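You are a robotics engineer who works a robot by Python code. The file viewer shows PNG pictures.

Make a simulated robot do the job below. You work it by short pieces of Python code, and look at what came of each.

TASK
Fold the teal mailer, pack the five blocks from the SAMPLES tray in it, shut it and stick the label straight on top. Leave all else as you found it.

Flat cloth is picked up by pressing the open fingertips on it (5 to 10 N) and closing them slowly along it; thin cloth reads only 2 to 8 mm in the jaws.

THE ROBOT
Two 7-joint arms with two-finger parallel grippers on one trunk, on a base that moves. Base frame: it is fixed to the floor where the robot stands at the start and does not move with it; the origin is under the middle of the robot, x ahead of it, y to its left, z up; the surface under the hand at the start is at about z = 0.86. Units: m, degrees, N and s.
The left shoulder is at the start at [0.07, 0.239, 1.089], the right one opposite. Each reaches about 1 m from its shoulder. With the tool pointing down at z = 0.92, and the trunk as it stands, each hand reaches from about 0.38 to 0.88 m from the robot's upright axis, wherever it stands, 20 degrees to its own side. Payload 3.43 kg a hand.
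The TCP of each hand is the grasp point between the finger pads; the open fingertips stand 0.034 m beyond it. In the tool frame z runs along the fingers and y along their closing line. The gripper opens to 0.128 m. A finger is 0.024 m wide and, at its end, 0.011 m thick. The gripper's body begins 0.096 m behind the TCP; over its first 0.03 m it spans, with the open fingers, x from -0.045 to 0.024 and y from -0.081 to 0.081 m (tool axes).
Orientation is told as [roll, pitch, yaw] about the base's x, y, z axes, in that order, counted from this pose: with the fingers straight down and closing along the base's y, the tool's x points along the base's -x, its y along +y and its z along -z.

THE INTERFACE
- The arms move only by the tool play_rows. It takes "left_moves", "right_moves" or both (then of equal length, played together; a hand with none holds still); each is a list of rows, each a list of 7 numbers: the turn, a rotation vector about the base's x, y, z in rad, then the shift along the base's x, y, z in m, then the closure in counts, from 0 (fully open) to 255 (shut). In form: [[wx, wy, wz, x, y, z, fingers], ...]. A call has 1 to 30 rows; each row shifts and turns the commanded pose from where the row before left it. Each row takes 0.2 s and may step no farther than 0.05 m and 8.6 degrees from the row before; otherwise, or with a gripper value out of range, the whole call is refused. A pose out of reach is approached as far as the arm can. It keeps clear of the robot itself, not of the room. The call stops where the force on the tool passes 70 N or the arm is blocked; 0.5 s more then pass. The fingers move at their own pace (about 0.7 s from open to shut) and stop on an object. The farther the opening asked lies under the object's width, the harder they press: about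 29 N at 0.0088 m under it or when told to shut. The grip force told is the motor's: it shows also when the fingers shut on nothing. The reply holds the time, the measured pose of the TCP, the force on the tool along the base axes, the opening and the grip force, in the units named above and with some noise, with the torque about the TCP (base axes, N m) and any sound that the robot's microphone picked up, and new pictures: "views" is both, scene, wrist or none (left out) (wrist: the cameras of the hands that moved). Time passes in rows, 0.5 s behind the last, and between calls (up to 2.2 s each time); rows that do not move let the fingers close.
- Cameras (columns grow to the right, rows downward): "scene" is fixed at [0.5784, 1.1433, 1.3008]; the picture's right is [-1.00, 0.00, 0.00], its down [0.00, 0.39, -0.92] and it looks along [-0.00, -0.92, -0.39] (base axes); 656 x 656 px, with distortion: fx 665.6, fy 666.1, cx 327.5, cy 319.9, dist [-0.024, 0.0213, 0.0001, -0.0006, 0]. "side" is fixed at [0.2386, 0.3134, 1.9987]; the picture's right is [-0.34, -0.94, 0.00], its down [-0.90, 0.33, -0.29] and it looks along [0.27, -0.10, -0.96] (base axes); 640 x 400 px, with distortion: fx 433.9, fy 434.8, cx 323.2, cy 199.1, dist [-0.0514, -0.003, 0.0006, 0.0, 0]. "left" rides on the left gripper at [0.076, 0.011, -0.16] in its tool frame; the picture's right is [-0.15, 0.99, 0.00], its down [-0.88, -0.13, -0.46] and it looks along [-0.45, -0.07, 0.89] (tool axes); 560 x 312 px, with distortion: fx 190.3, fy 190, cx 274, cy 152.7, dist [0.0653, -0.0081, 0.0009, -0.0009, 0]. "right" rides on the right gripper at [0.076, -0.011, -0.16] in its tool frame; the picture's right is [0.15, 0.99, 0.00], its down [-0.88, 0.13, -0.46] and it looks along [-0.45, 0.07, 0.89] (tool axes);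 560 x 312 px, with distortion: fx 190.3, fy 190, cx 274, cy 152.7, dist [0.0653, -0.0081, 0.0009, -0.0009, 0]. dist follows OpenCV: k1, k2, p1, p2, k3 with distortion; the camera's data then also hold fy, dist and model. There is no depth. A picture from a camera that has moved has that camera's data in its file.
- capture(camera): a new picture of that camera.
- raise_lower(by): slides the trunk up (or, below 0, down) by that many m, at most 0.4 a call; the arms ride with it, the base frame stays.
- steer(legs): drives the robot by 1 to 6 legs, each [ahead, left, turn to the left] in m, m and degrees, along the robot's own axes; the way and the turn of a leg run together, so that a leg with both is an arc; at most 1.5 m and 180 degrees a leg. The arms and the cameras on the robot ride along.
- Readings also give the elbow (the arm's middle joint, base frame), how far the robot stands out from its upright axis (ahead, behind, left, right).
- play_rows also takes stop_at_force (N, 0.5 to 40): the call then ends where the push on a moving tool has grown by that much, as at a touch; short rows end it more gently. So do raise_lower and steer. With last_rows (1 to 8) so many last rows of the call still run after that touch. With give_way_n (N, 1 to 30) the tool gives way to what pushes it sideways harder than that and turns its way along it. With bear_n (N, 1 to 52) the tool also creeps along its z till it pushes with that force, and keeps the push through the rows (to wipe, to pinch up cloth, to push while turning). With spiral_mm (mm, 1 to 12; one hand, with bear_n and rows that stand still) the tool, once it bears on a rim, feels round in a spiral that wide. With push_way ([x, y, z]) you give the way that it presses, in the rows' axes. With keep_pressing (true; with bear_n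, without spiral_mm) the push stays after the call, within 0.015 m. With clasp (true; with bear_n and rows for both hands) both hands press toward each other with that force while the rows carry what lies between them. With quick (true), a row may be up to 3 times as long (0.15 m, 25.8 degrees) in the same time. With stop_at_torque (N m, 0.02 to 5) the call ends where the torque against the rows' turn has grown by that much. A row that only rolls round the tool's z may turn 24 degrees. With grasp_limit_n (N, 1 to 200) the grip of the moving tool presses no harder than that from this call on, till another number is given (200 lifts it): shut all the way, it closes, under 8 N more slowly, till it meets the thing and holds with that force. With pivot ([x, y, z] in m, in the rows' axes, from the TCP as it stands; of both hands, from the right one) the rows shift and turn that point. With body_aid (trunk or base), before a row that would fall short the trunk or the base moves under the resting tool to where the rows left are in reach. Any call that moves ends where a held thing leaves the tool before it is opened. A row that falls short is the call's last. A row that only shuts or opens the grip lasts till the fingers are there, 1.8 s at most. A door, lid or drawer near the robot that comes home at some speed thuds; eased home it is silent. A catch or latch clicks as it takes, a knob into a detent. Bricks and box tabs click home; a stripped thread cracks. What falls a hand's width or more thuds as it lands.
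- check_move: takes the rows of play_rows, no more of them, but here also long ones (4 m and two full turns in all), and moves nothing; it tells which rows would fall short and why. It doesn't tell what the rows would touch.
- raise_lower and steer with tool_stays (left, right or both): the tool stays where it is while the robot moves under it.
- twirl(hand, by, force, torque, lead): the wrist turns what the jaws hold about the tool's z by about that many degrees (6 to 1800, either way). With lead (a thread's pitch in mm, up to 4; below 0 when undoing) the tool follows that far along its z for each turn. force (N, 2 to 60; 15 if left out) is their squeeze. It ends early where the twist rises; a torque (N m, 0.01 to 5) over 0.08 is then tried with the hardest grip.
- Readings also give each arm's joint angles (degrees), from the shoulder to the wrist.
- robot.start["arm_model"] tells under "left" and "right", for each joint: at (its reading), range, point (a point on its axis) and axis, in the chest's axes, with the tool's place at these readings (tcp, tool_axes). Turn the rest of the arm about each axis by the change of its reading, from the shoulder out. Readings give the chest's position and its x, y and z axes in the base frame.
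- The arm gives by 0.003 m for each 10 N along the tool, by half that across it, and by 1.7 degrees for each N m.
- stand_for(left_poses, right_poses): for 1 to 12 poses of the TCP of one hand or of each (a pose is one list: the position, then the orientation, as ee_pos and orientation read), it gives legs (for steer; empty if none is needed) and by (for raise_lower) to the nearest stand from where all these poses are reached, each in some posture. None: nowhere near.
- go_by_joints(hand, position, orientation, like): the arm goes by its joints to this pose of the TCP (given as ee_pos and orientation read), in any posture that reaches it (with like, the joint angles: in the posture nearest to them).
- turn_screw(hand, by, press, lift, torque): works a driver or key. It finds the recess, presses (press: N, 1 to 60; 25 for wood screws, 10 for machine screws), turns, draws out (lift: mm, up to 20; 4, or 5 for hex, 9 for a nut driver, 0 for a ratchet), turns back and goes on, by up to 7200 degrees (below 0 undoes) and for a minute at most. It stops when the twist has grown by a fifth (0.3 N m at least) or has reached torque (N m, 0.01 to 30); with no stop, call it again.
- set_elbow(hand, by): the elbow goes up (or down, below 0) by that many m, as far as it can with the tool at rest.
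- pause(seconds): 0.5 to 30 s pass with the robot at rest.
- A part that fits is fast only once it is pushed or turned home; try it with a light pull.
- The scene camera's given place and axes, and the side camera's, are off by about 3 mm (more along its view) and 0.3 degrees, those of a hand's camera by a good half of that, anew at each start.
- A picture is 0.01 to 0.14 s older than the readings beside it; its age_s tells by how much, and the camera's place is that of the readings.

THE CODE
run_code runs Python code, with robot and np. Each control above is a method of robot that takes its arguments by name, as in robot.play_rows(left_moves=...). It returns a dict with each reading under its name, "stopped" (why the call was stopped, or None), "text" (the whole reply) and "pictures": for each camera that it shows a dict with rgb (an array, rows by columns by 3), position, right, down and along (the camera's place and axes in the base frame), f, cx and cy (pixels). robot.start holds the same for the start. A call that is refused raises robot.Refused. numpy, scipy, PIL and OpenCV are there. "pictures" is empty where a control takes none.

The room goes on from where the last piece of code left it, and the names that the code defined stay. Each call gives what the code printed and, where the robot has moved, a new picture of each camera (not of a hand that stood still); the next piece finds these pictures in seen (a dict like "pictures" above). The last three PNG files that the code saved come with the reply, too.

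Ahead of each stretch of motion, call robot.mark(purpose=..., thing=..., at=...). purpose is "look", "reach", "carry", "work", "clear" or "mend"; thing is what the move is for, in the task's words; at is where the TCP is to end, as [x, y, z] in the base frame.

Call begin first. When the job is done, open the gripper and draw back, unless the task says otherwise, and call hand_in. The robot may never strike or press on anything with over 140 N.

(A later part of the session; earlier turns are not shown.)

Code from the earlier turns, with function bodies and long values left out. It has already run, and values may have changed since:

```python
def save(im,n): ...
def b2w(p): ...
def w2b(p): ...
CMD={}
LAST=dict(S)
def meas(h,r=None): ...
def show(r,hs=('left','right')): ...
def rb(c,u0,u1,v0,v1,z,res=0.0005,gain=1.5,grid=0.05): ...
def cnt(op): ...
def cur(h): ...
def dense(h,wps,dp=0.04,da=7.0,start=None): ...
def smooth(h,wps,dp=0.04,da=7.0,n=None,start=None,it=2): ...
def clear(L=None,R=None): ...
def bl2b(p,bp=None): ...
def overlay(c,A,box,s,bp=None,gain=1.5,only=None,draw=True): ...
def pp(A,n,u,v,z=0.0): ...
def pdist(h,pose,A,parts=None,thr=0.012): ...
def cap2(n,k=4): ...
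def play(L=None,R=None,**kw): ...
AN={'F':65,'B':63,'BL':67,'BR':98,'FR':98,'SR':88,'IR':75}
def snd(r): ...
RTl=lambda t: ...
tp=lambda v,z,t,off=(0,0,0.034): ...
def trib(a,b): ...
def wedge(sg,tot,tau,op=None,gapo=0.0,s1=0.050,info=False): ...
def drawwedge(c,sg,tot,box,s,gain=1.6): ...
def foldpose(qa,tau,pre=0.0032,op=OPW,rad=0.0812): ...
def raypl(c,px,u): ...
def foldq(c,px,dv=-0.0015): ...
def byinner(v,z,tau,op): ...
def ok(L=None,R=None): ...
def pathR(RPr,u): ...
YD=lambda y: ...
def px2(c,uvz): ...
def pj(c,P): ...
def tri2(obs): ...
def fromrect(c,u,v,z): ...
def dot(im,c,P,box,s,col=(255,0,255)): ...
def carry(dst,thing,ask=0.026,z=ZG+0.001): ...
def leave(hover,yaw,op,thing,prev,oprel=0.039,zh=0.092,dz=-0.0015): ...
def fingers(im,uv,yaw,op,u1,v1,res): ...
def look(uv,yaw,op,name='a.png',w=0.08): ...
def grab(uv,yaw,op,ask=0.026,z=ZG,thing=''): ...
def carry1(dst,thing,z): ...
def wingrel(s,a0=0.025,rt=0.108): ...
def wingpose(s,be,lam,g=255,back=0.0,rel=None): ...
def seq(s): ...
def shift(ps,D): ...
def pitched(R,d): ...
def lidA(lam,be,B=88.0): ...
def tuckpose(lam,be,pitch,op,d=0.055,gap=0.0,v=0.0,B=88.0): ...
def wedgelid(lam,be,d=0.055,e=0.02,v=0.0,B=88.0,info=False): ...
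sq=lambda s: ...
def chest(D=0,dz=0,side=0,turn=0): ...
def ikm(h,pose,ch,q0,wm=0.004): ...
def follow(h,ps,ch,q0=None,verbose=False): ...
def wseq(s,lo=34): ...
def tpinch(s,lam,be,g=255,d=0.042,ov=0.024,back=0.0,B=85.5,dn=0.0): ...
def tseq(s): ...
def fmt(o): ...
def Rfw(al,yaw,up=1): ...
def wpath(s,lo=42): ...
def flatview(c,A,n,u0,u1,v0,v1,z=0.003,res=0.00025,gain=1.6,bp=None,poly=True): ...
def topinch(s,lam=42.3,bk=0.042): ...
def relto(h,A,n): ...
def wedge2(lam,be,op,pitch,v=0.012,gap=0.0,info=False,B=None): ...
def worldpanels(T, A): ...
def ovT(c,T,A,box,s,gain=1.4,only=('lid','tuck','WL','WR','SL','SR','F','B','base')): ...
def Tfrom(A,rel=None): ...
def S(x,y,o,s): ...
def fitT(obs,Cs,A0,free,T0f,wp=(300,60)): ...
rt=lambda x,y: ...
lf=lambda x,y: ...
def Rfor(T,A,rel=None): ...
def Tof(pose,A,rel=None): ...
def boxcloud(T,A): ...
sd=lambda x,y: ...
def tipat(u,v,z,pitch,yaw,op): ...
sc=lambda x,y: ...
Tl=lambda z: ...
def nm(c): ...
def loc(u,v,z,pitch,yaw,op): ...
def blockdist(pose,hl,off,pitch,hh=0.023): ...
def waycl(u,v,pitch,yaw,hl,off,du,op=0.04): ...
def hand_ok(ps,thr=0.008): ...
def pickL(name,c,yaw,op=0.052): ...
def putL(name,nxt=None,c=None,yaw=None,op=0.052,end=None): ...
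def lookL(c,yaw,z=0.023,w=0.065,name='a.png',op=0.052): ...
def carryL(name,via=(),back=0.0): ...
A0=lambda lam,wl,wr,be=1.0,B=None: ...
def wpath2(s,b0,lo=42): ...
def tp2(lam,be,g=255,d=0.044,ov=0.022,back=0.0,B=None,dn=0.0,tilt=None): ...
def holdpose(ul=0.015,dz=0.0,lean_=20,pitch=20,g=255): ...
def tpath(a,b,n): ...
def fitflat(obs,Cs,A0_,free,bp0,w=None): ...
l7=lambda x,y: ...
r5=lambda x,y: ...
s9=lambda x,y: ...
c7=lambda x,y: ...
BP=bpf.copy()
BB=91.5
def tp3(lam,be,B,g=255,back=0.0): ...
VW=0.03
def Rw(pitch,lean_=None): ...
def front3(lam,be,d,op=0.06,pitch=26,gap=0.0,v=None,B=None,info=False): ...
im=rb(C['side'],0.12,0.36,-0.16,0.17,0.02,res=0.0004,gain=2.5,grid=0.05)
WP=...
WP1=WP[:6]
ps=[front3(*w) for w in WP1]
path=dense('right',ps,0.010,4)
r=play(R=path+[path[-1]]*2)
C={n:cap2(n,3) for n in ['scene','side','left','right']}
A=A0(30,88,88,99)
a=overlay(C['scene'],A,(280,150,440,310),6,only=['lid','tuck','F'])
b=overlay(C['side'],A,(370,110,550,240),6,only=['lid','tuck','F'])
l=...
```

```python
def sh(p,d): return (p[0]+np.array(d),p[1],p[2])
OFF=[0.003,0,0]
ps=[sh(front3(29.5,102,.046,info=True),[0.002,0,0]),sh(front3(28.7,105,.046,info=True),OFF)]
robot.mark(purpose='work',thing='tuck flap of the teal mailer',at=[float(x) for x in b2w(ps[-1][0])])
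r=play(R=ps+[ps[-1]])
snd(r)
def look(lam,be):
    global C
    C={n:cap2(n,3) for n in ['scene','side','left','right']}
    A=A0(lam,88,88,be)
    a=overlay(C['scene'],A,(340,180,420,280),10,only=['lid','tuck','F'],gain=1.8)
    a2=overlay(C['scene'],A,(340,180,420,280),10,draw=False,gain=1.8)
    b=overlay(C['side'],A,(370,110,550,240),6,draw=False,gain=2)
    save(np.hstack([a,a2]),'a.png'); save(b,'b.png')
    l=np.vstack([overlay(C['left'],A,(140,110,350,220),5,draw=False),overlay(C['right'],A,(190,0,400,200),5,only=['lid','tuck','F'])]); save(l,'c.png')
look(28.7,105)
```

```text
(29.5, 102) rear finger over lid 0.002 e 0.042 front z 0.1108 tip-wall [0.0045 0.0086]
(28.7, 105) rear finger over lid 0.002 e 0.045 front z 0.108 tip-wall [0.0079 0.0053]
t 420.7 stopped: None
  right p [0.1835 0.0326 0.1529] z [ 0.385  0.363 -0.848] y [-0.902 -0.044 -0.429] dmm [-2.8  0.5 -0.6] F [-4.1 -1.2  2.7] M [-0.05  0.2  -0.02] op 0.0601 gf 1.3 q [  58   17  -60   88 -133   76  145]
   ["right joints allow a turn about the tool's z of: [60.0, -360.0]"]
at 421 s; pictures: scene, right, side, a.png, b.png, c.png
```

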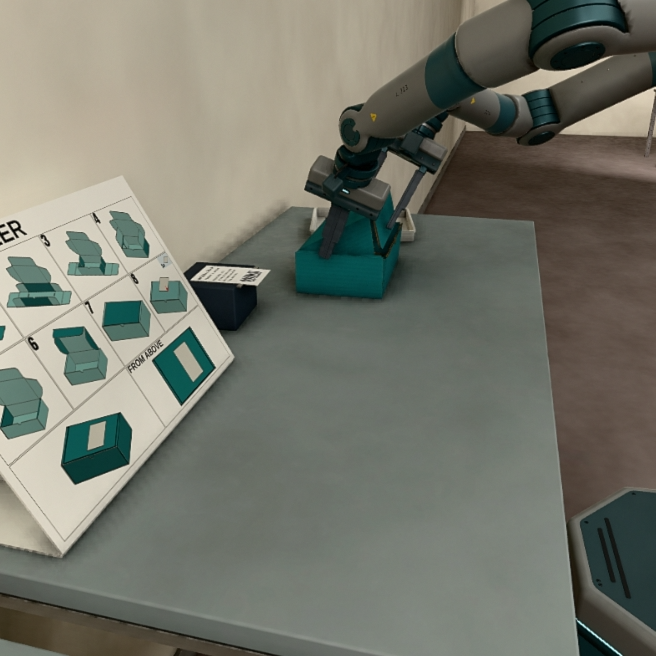

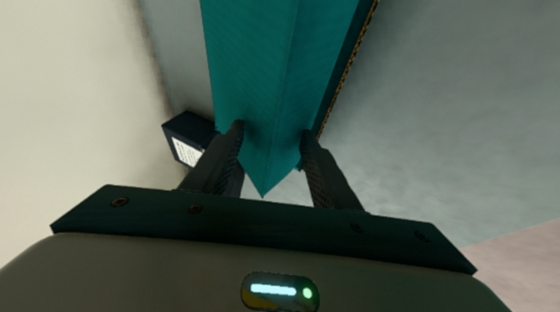

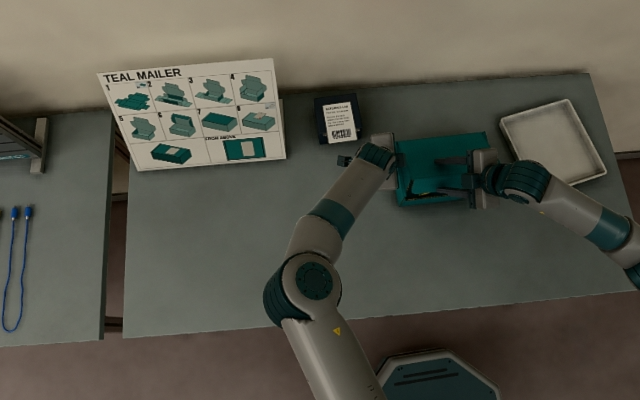

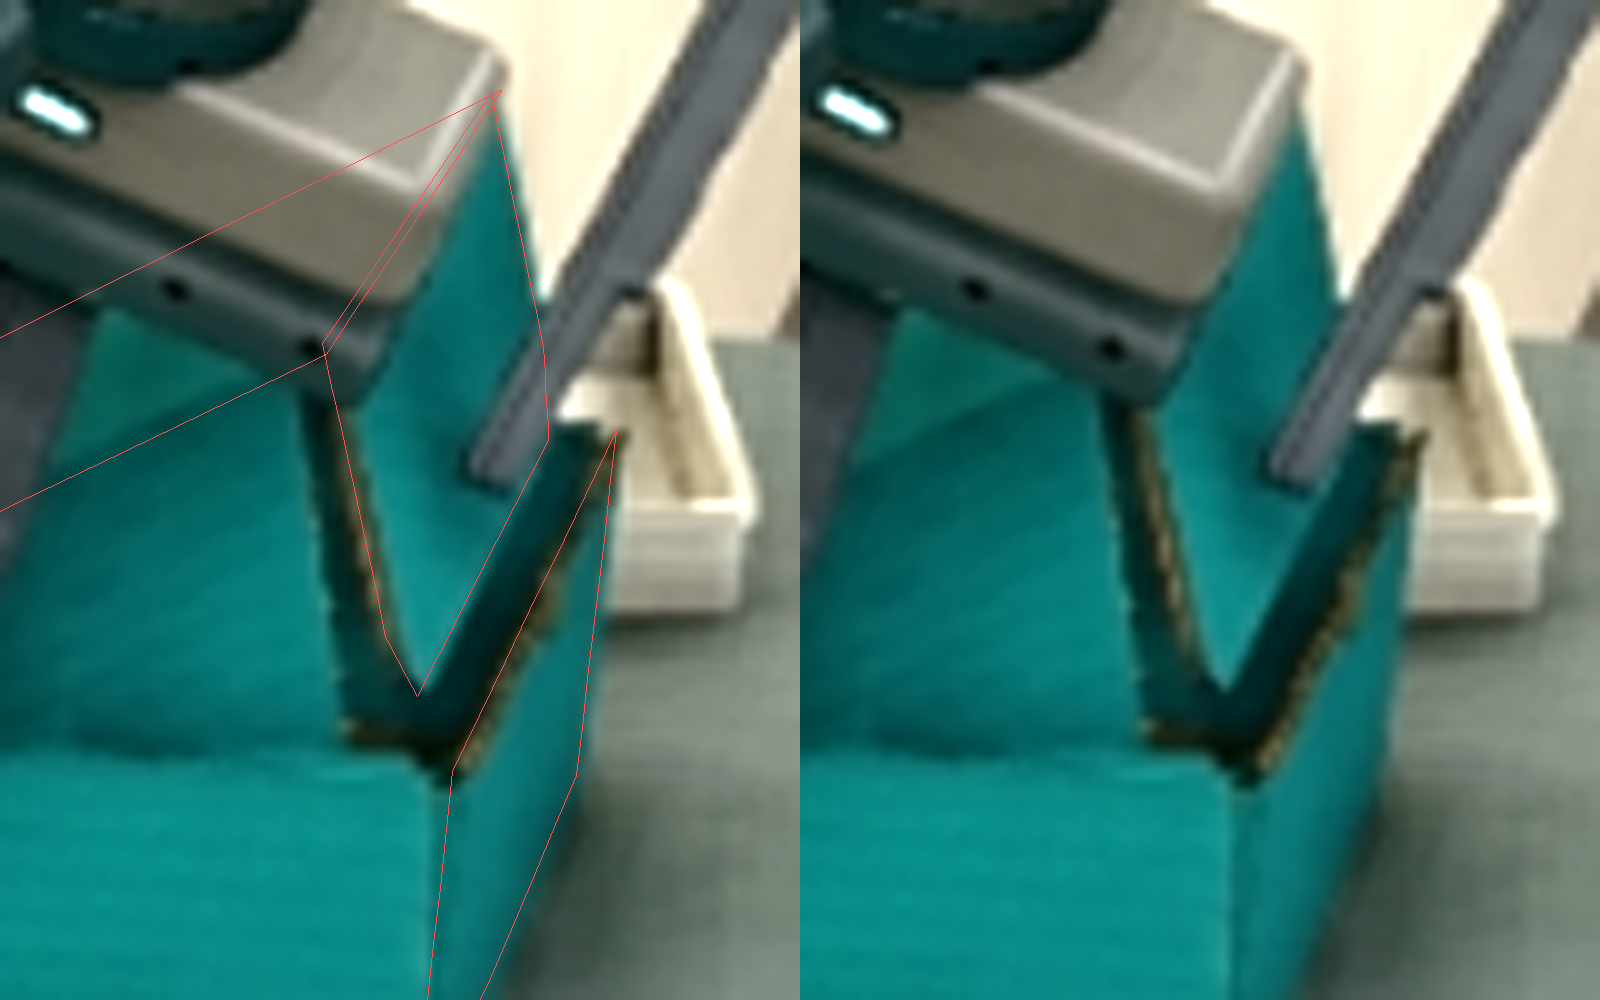

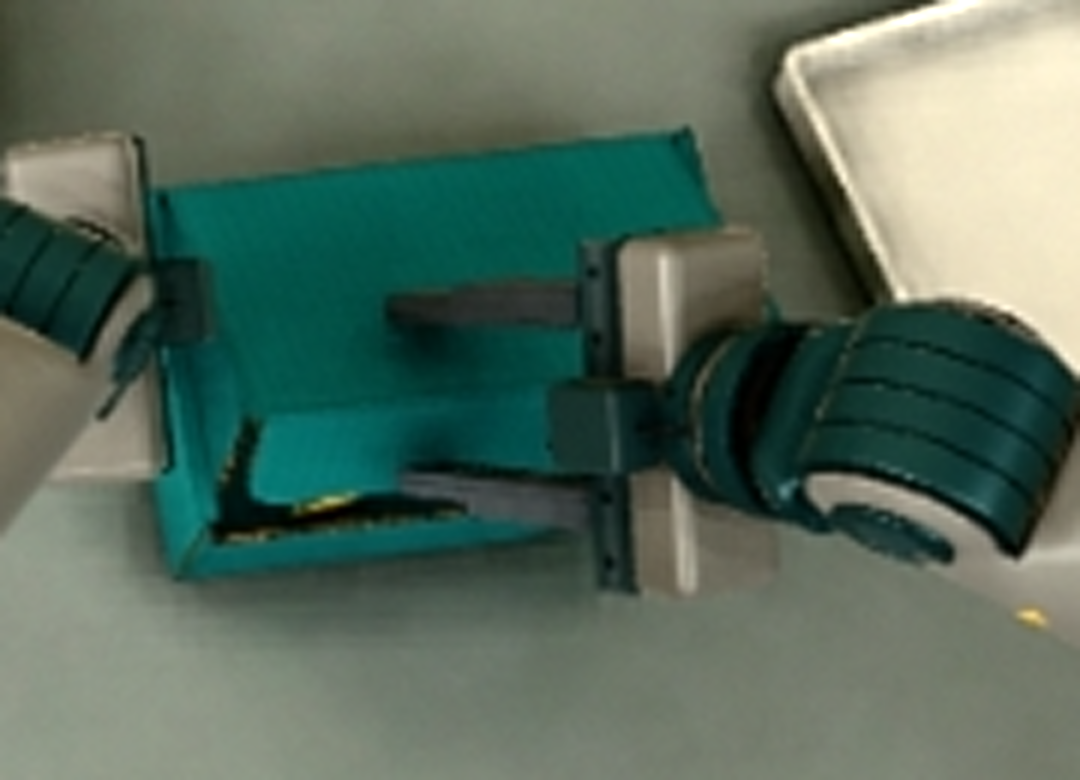

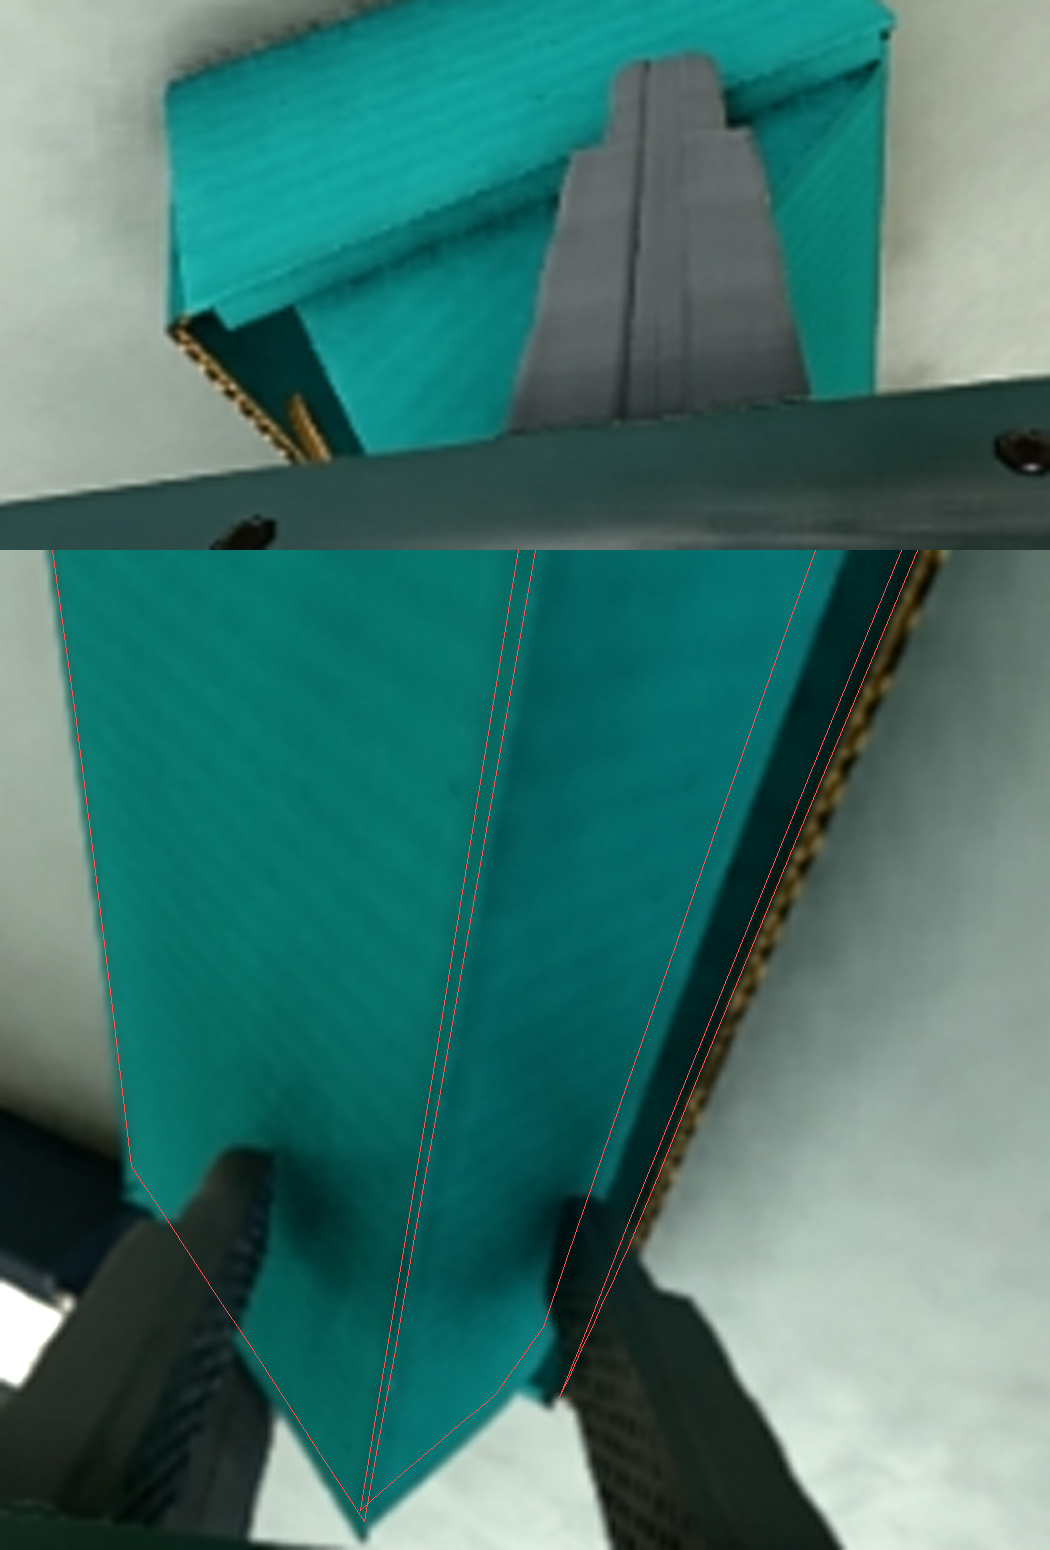

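```python
def rear(lam,e,pitch,lean_=20,op=0.06,v=None,gap=0.0):
    A=A0(lam,88,88,95); R=Rw(pitch,lean_); v=VW if v is None else v
    q,n=pp(A,'lid',0.3085-e,v)   # n inner normal
    o=op/2
    cs=np.array([[x,y,0.034] for x in(-.012,.012) for y in(-o,-o-.011)])@R.T
    low=(cs@n).max()
    k=R@np.array([0.012,-o,0.034])
    p=q-k; p=p-n*(low-k@n+gap)
    return (p,R,cnt(op))
O2=[0.002,0,0]
ps=[sh(front3(25,105.5,.0445),O2),sh(front3(21.5,105,.0425),O2)]
sched=[(18.5,.05,19,19),(15.5,.049,12,17),(11.5,.048,5,15),(7,.047,-2,13),(2.5,.046,-8,11)]
ps+=[sh(rear(*s),O2) for s in sched]
def beta_free(lam):
    for be in np.arange(80,115,0.5):
        A=A0(lam,88,88,be); t=pp(A,'tuck',0.379,0)[0]; f,n=pp(A,'F',-0.156,0,0.003)
        if (t-f)@n>0: return be
for p,l in zip(ps,[25,21.5]+[s[0] for s in sched]): print(l,beta_free(l),p[0].round(4),pdist('right',p,A0(l,88,88,beta_free(l))))
path=dense('right',ps,0.008,4)
print(len(path),ok(R=path)); print(fmt(follow('right',path,chest()))); clear(R=path)
```

```text
25 98.5 [0.1844 0.032  0.1454] {'lid': (0.0029, 'tip-'), 'tuck': (-0.0036, 'tip+')}
21.5 99.0 [0.1833 0.0319 0.1384] {'F': (0.0092, 'tip+'), 'lid': (0.0016, 'tip-'), 'tuck': (-0.0041, 'tip+')}
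18.5 98.5 [0.1841 0.0326 0.1377] {'F': (0.01, 'tip+'), 'lid': (0.0009, 'tip-'), 'tuck': (-0.0003, 'tip+')}
15.5 98.0 [0.1847 0.0339 0.1376] {'lid': (0.001, 'tip-'), 'tuck': (0.0039, 'tip+')}
11.5 96.5 [0.1856 0.0352 0.135 ] {'lid': (0.0011, 'tip-'), 'tuck': (0.0073, 'tip+')}
7 94.5 [0.1874 0.0365 0.1307] {'lid': (0.0007, 'tip-'), 'tuck': (0.009, 'tip+')}
2.5 91.5 [0.1895 0.0379 0.1262] {'lid': (0.0004, 'tip-')}
13 (True, 'every row is in reach')
[(28, 7), (28, 7), (28, 7), (29, 7), (30, 7), (31, 7), (32, 7), (30, 6), (28, 6), (26, 6), (24, 6), (23, 6), (21, 6)]
hand-hand (0.0723, 'body') row 12 lowest body {'left': np.float64(0.149), 'right': np.float64(0.177)}
at 421 s; pictures: scene, side
```

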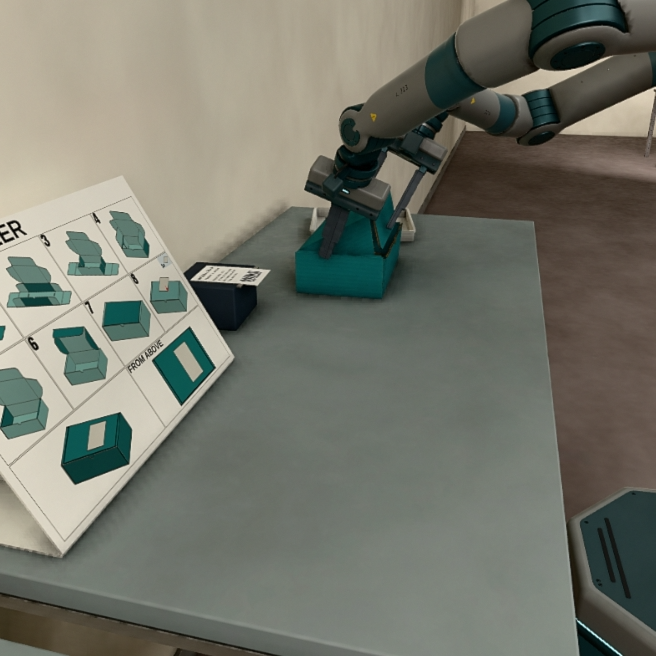

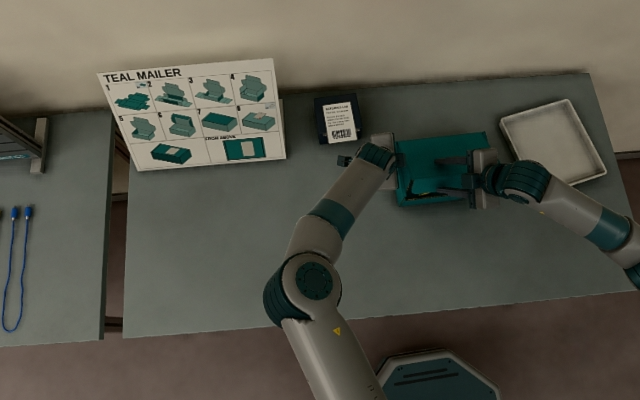

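```python
robot.mark(purpose='work',thing='lid of the teal mailer',at=[float(x) for x in b2w(ps[-1][0])])
r=play(R=path,stop_at_force=18)
snd(r); show(r,['left'])
def look2(lam,be):
    global C
    C={n:cap2(n,3) for n in ['scene','side','left','right']}
    A=A0(lam,88,88,be)
    a=overlay(C['scene'],A,(285,190,425,305),7,only=['lid','F'],gain=1.8)
    a2=overlay(C['scene'],A,(285,190,425,305),7,draw=False,gain=1.8)
    b=overlay(C['side'],A,(370,110,550,240),6,draw=False,gain=2)
    save(np.vstack([a,a2]),'a.png'); save(b,'b.png')
    l=np.vstack([overlay(C['left'],A,(140,70,350,220),5,draw=False),overlay(C['right'],A,(170,0,380,200),5,draw=False)]); save(l,'c.png')
look2(2.5,92)
```

```text
t 424.0 stopped: None
  right p [0.1907 0.0382 0.1251] z [-0.137  0.189 -0.972] y [-0.99  -0.041  0.131] dmm [ 1.3  0.3 -1.1] F [ 3.2 -0.   3.6] M [ 0.01 -0.28  0.01] op 0.06 gf 1.5 q [  69    1  -59   45 -113   93  130]
   ["right joints allow a turn about the tool's z of: [40.0, -300.0]"]
t 424.0 stopped: None
  left p [0.2494 0.1505 0.1092] z [ 0.347 -0.35  -0.87 ] y [0.934 0.043 0.355] dmm [-0.5  2.4  7.7] F [-4.4 -0.3 31.8] M [-0.49  0.05 -0.11] op 0.0 gf 1.3 q [  89   23 -119   67  109  -34  -60]
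   ["right joints allow a turn about the tool's z of: [40.0, -300.0]"]
at 424 s; pictures: scene, right, side, a.png, b.png, c.png
```

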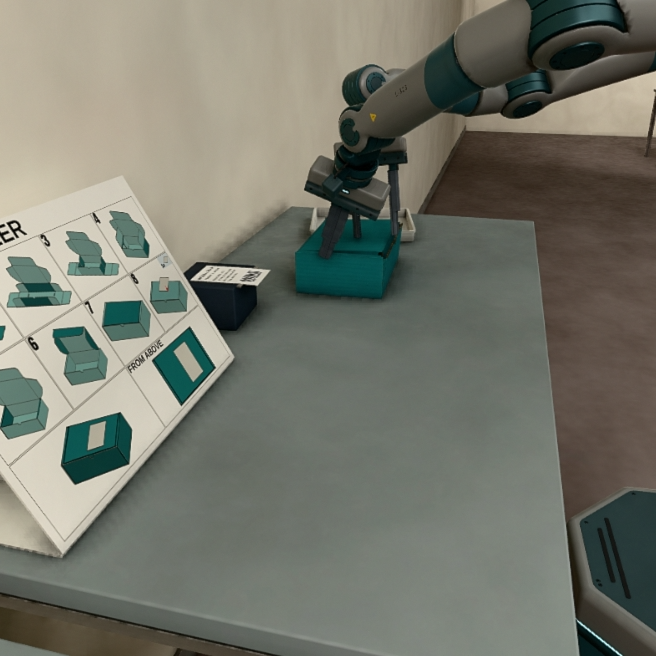

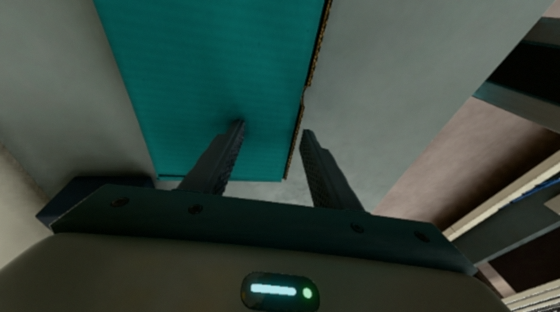

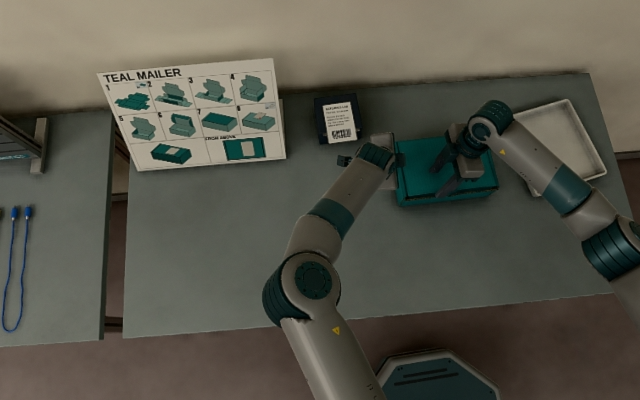

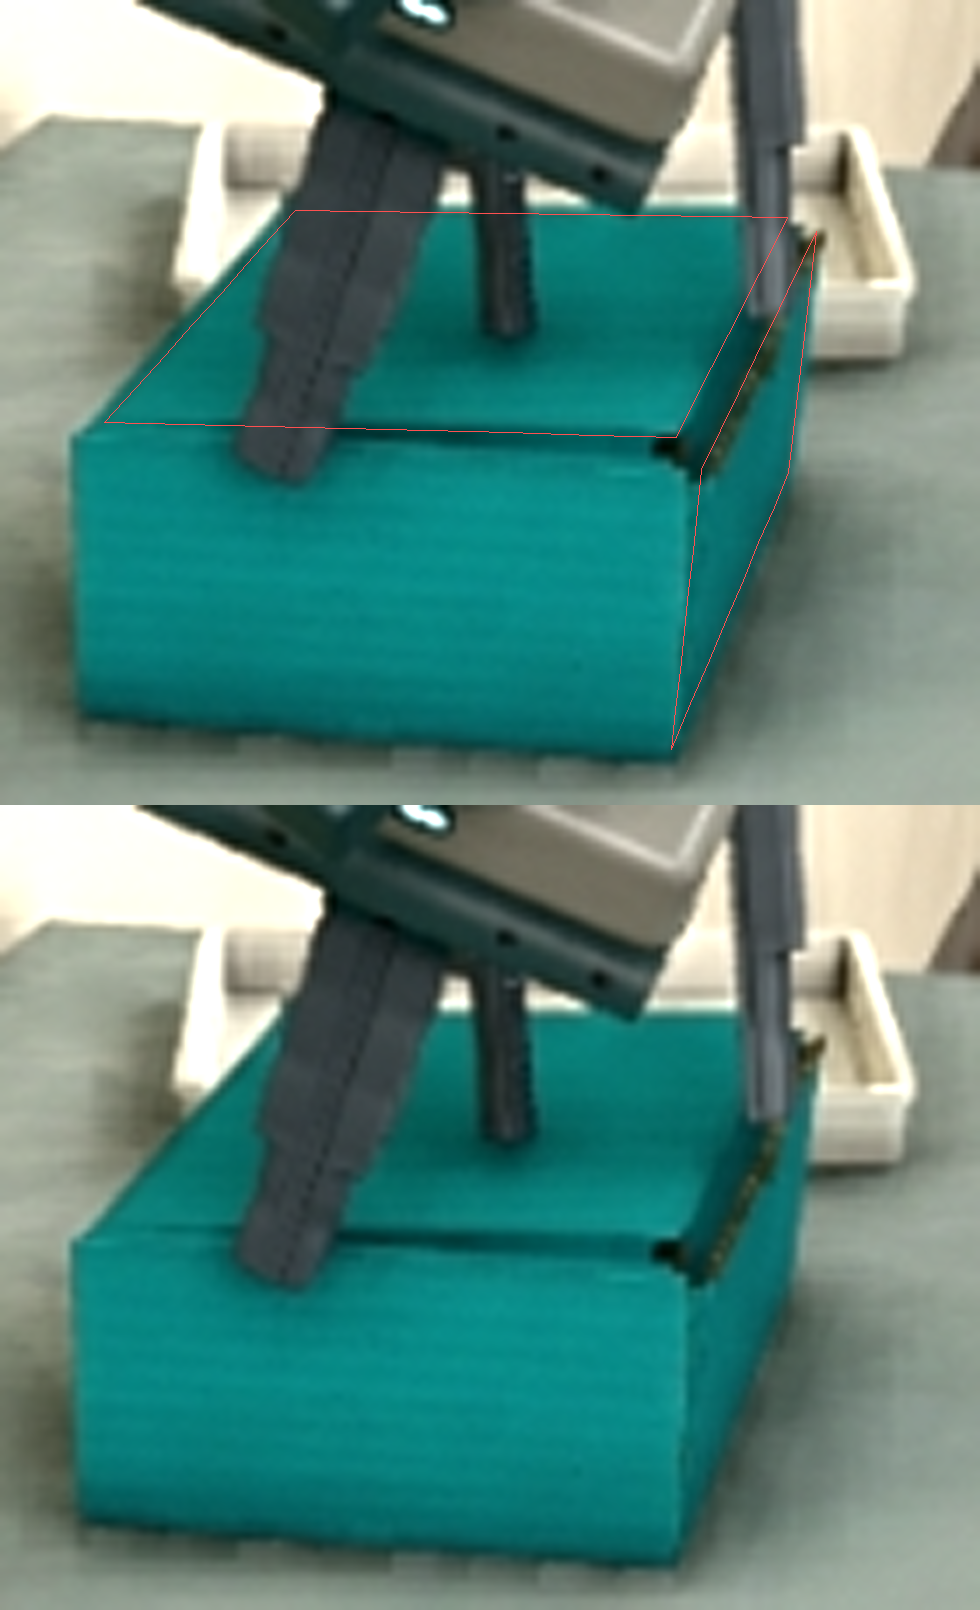

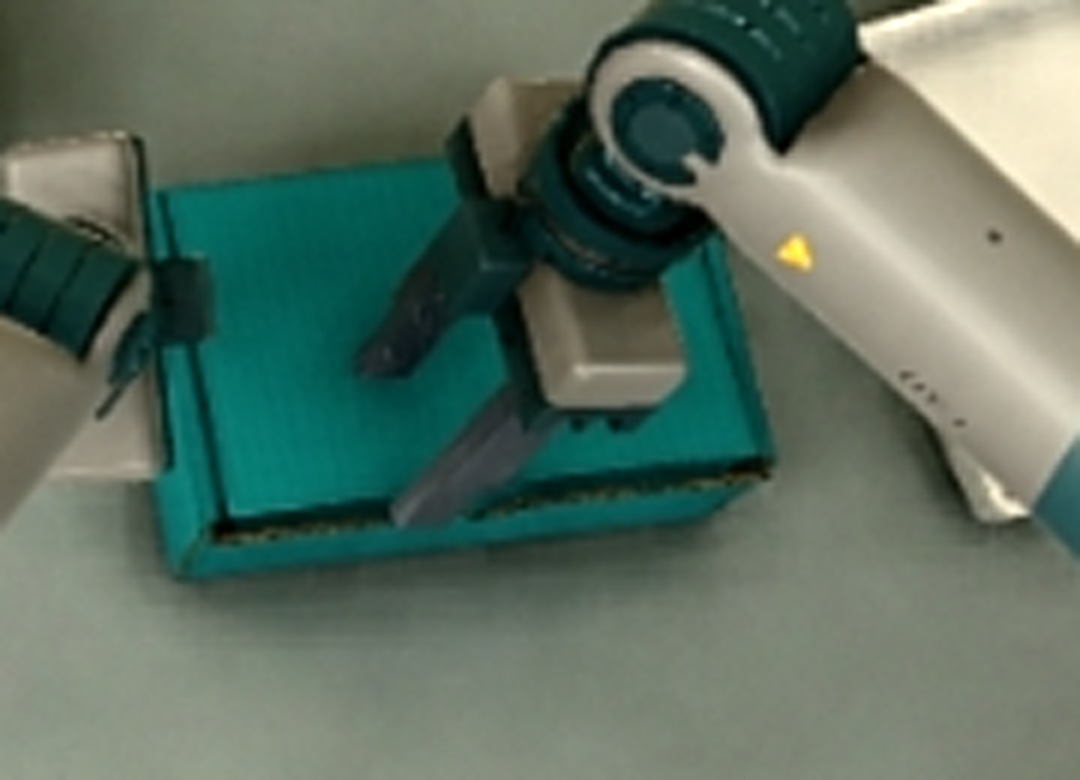

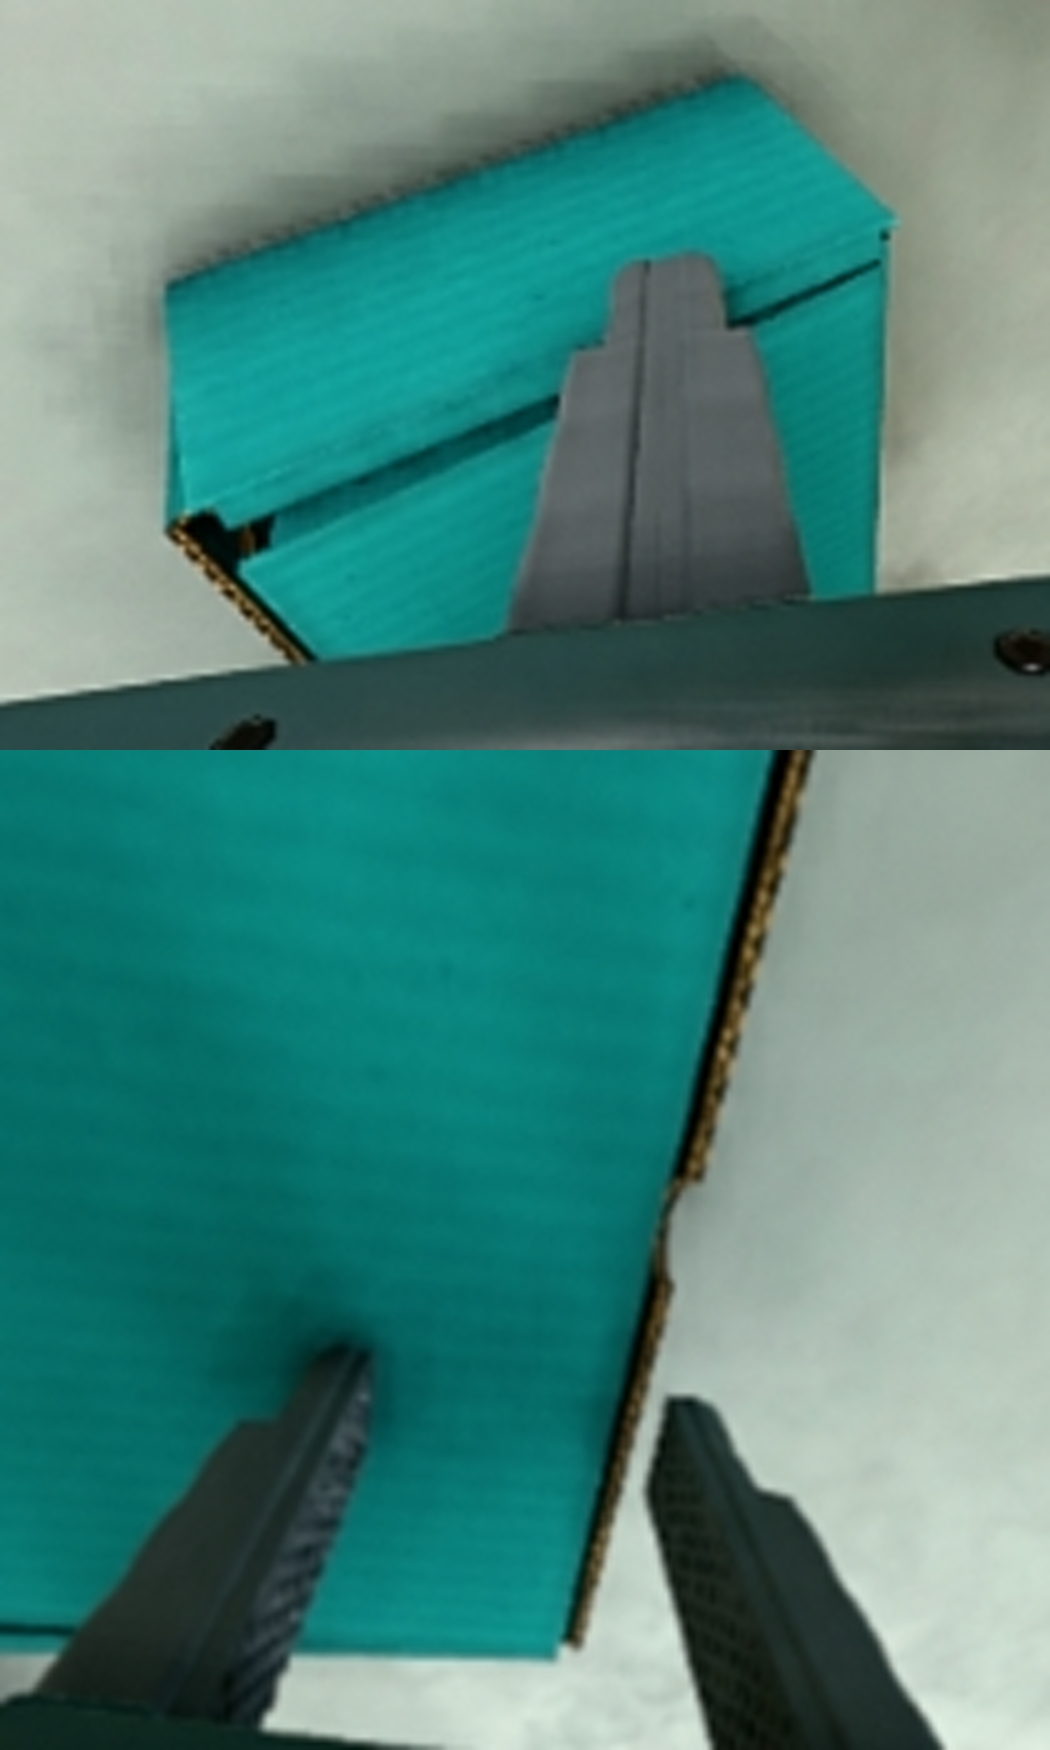

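```python
p0=cur('right')
robot.mark(purpose='work',thing='lid of the teal mailer',at=[float(x) for x in b2w(p0[0]+[0,0,-0.007])])
r=play(R=[p0]*7,bear_n=15,push_way=[0,0,-1])
snd(r); show(r,['left'])
pm,Rm_=meas('right'); print('rear tip',[w2b(pm+Rm_@np.array([x,y,0.034])).round(4) for x in(-.012,.012) for y in (-.03,-.041)])
look2(0,90)
```

```text
t 425.8 stopped: None
  right p [0.1902 0.0378 0.1172] z [-0.127  0.187 -0.974] y [-0.992 -0.041  0.121] dmm [ 0.7 -0.1 -9. ] F [ 1.6 -1.1 12.4] M [-0.11 -0.5  -0.05] op 0.0594 gf 0.1 q [  68    0  -59   44 -114   92  129]
   ["right joints allow a turn about the tool's z of: [50.0, -300.0]"]
t 425.8 stopped: None
  left p [0.2494 0.1505 0.1091] z [ 0.35  -0.352 -0.868] y [0.933 0.043 0.358] dmm [-0.5  2.4  7.6] F [-4.1  1.4 33.1] M [-0.5   0.04 -0.04] op 0.0 gf 1.3 q [  89   23 -119   66  109  -34  -60]
   ["right joints allow a turn about the tool's z of: [50.0, -300.0]"]
rear tip [array([0.2155, 0.0572, 0.0827]), array([0.2264, 0.0576, 0.0814]), array([0.2159, 0.0336, 0.0782]), array([0.2268, 0.0341, 0.0768])]
at 426 s; pictures: scene, right, side, a.png, b.png, c.png
```

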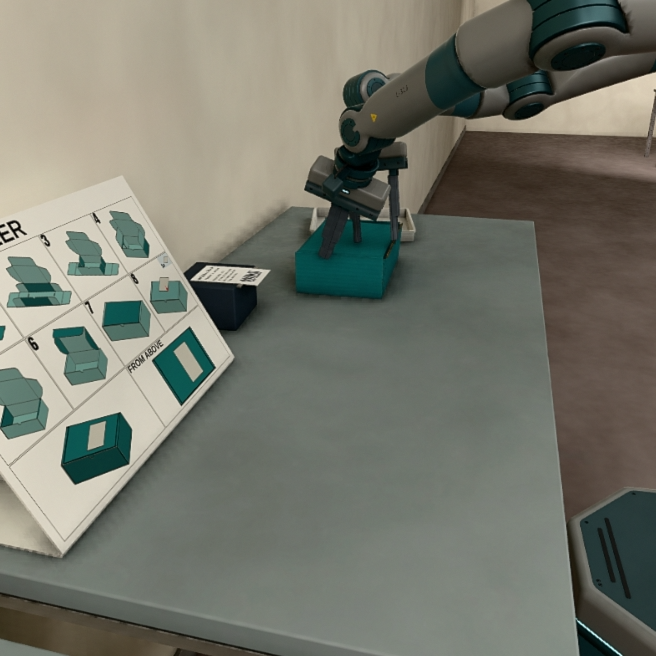

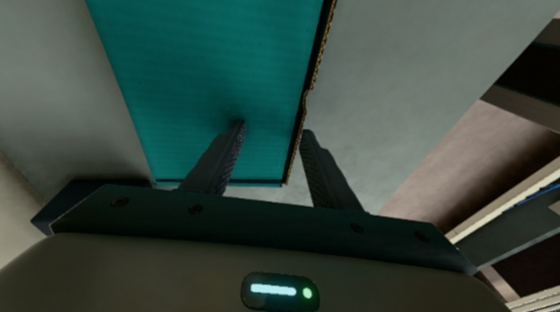

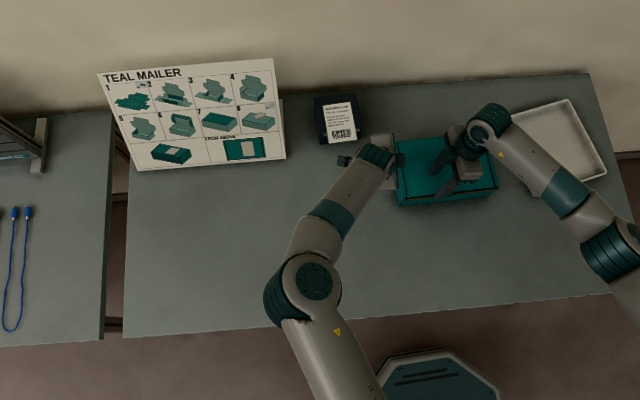

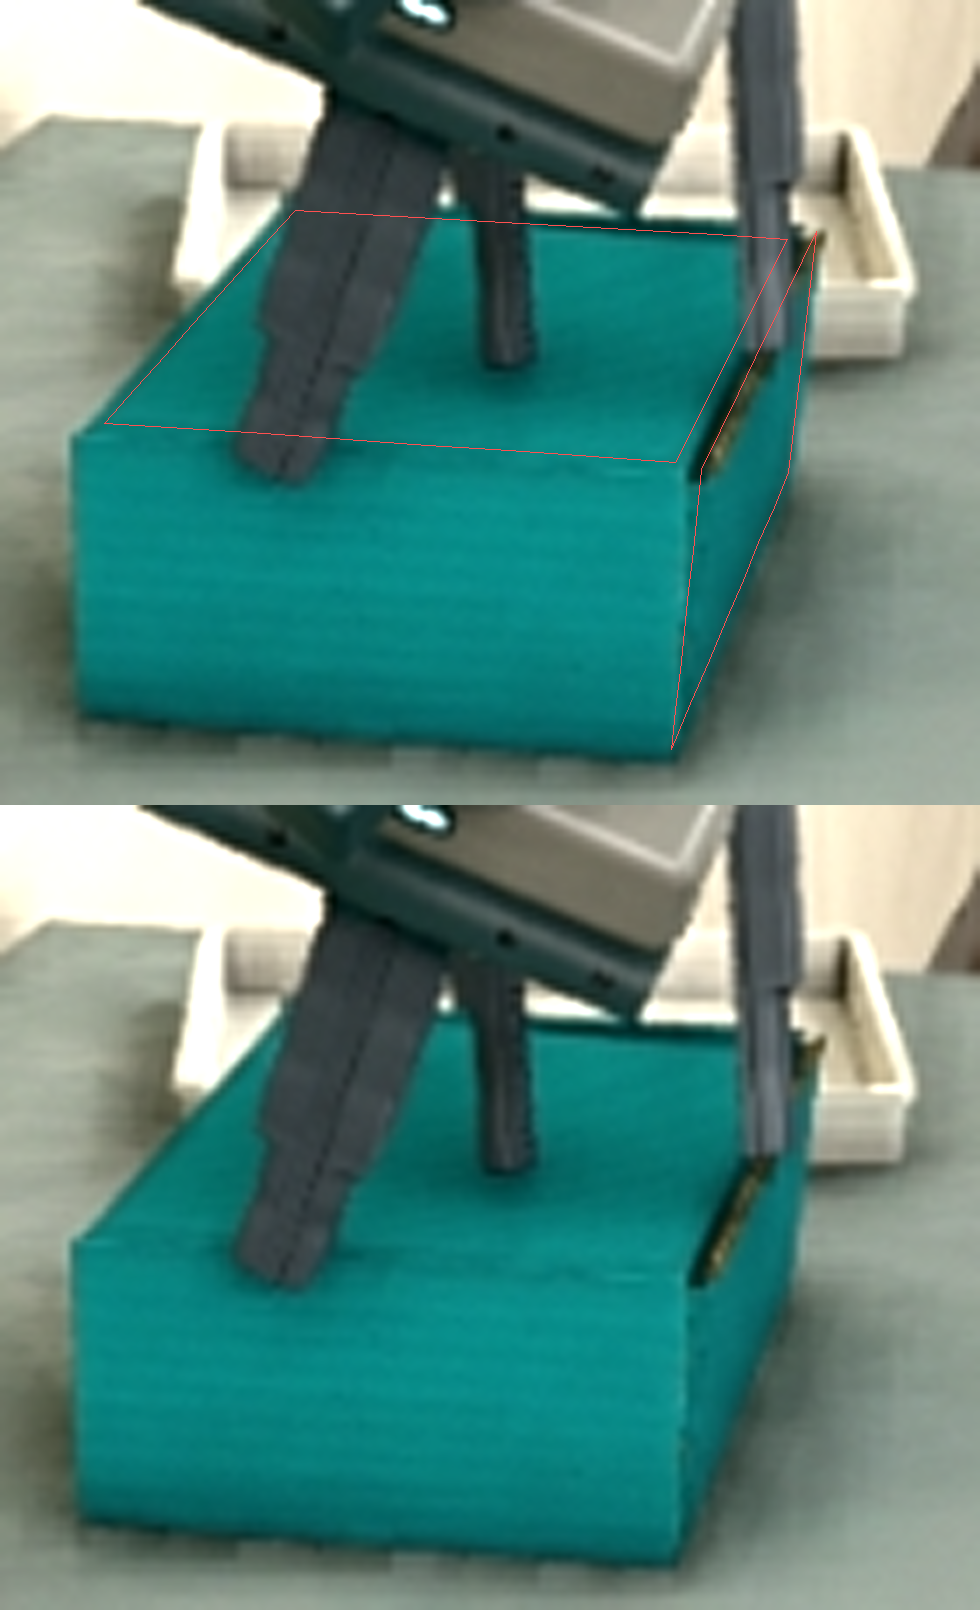

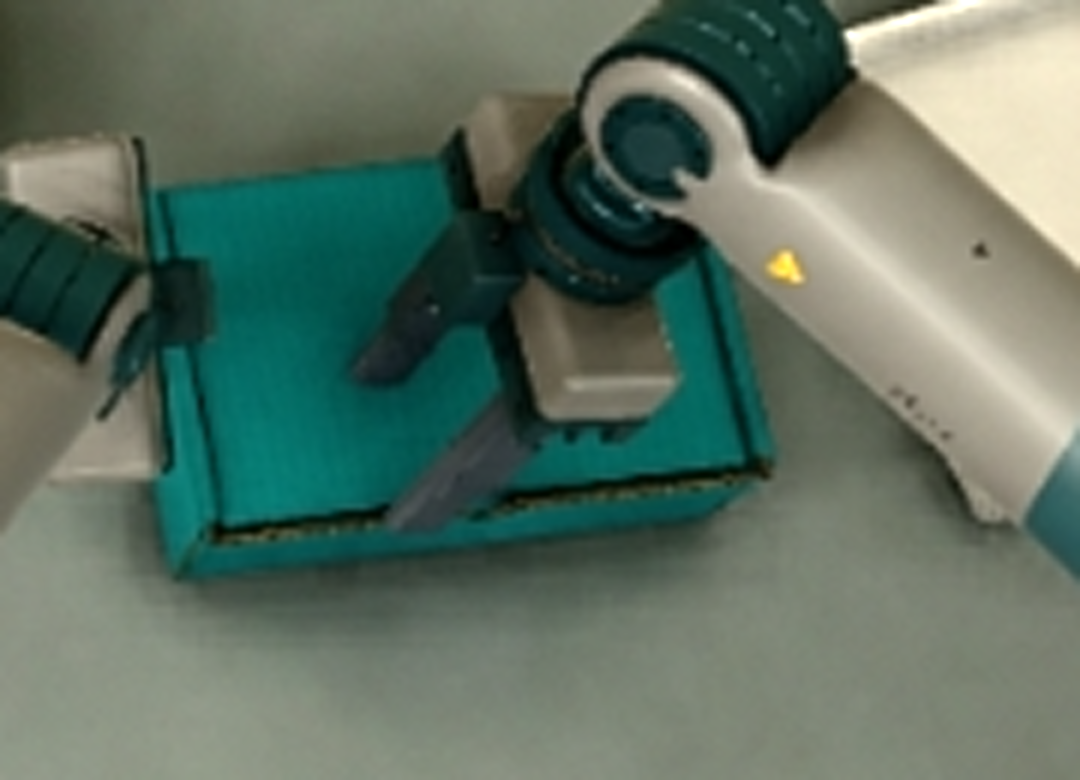

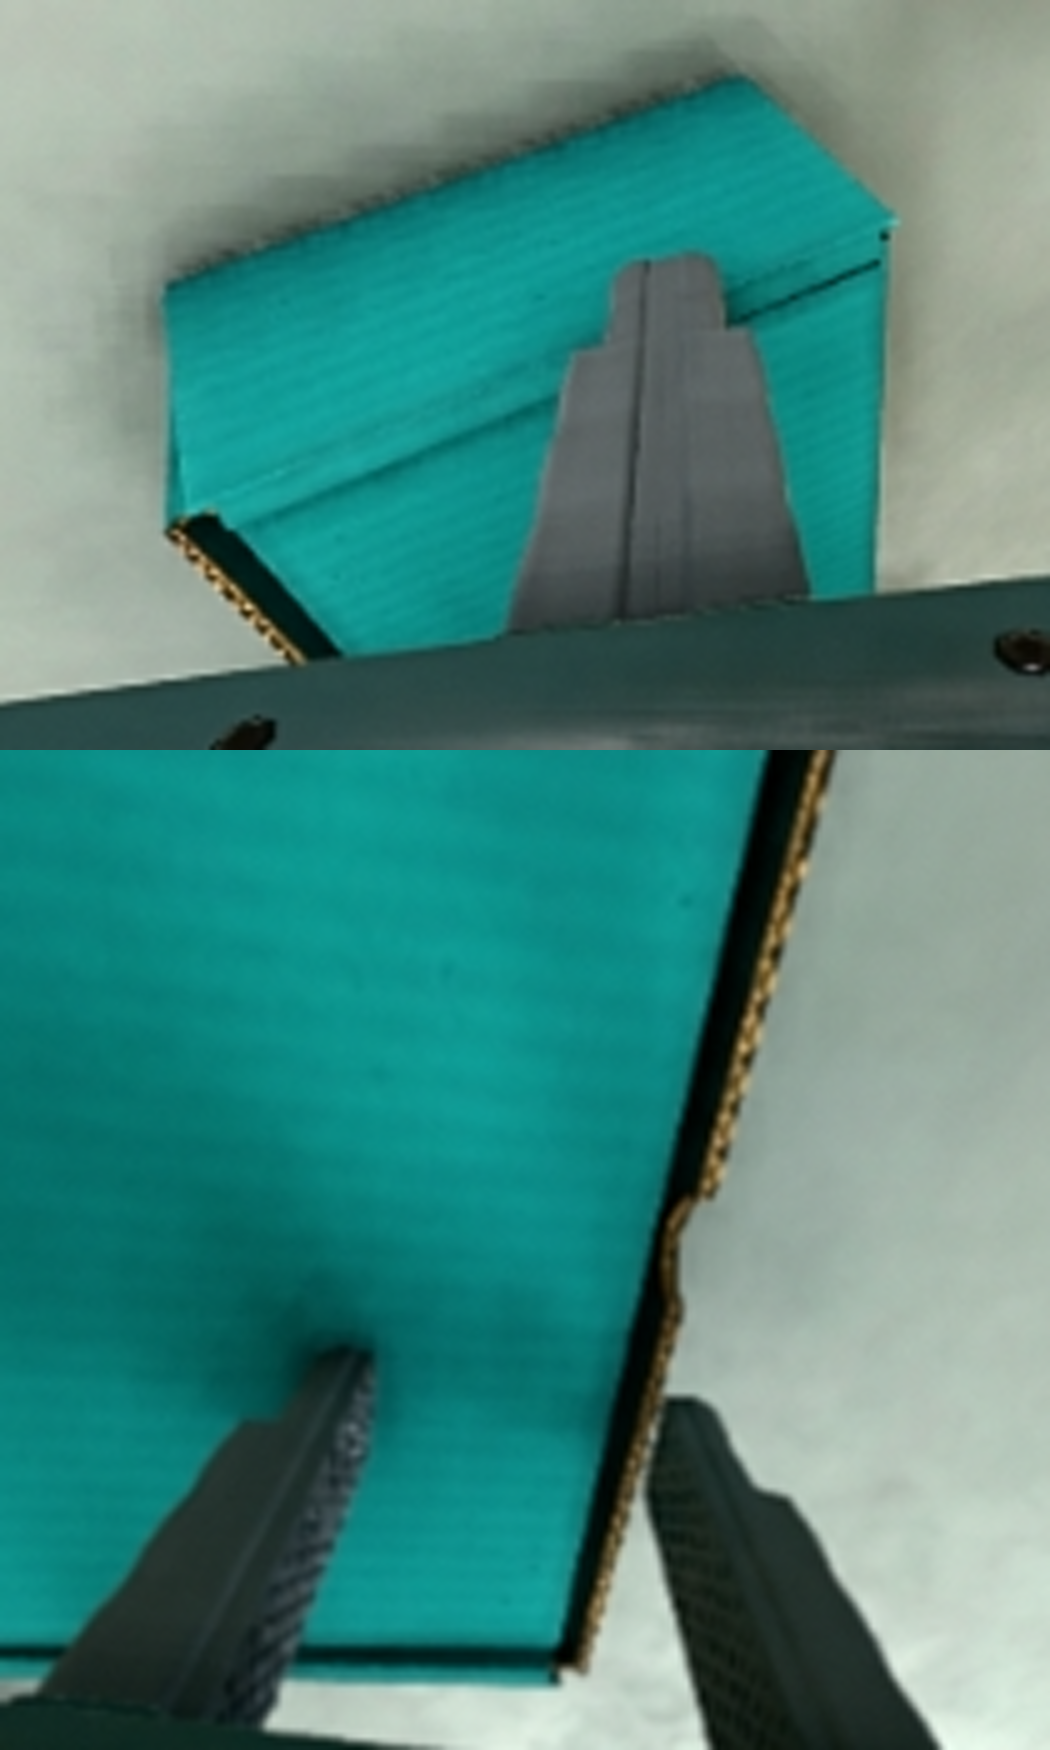

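```python
def rp(u,v,z,pitch=0,lean_=0,g=255):
    R=Rw(pitch,lean_); return (bl2b([u,v,z])-0.034*R[:,2],R,g)
p0=cur('right')
wait=rp(0.03,-0.085,0.15,0,5)
path=smooth('right',[(p0[0]+[0,0,0.035],p0[1],p0[2]),wait],0.025,6)
print(len(path),ok(R=path),fmt(follow('right',path,chest()))); clear(R=path)
for t in [rp(0.05,0,0.08),rp(0.05,0.03,0.08),rp(-0.05,0.03,0.08),rp(-0.05,-0.03,0.08)]:
    pth=path+dense('right',[t],0.03,6,start=path[-1]); print(ok(R=pth)[0],fmt(follow('right',pth,chest()))[-3:])
c=cap2('side',6); save(overlay(c,A,(180,60,380,180),6,draw=False,gain=1.3),'a.png')
c=cap2('scene',6); save(overlay(c,A,(130,235,290,345),7,draw=False,gain=1.1),'b.png')
```

```text
8 (True, 'every row is in reach') [(21, 6), (20, 6), (20, 6), (20, 6), (21, 6), (21, 6), (22, 6), (23, 6)]
hand-hand (0.0733, 'body') row 0 lowest body {'left': np.float64(0.149), 'right': np.float64(0.214)}
False ['X', 'X', 'X']
False ['X', 'X', 'X']
True [(22, 6), (22, 6), (22, 6)]
True [(21, 6), (20, 6), (20, 6)]
at 426 s; pictures: scene, side, a.png, b.png
```

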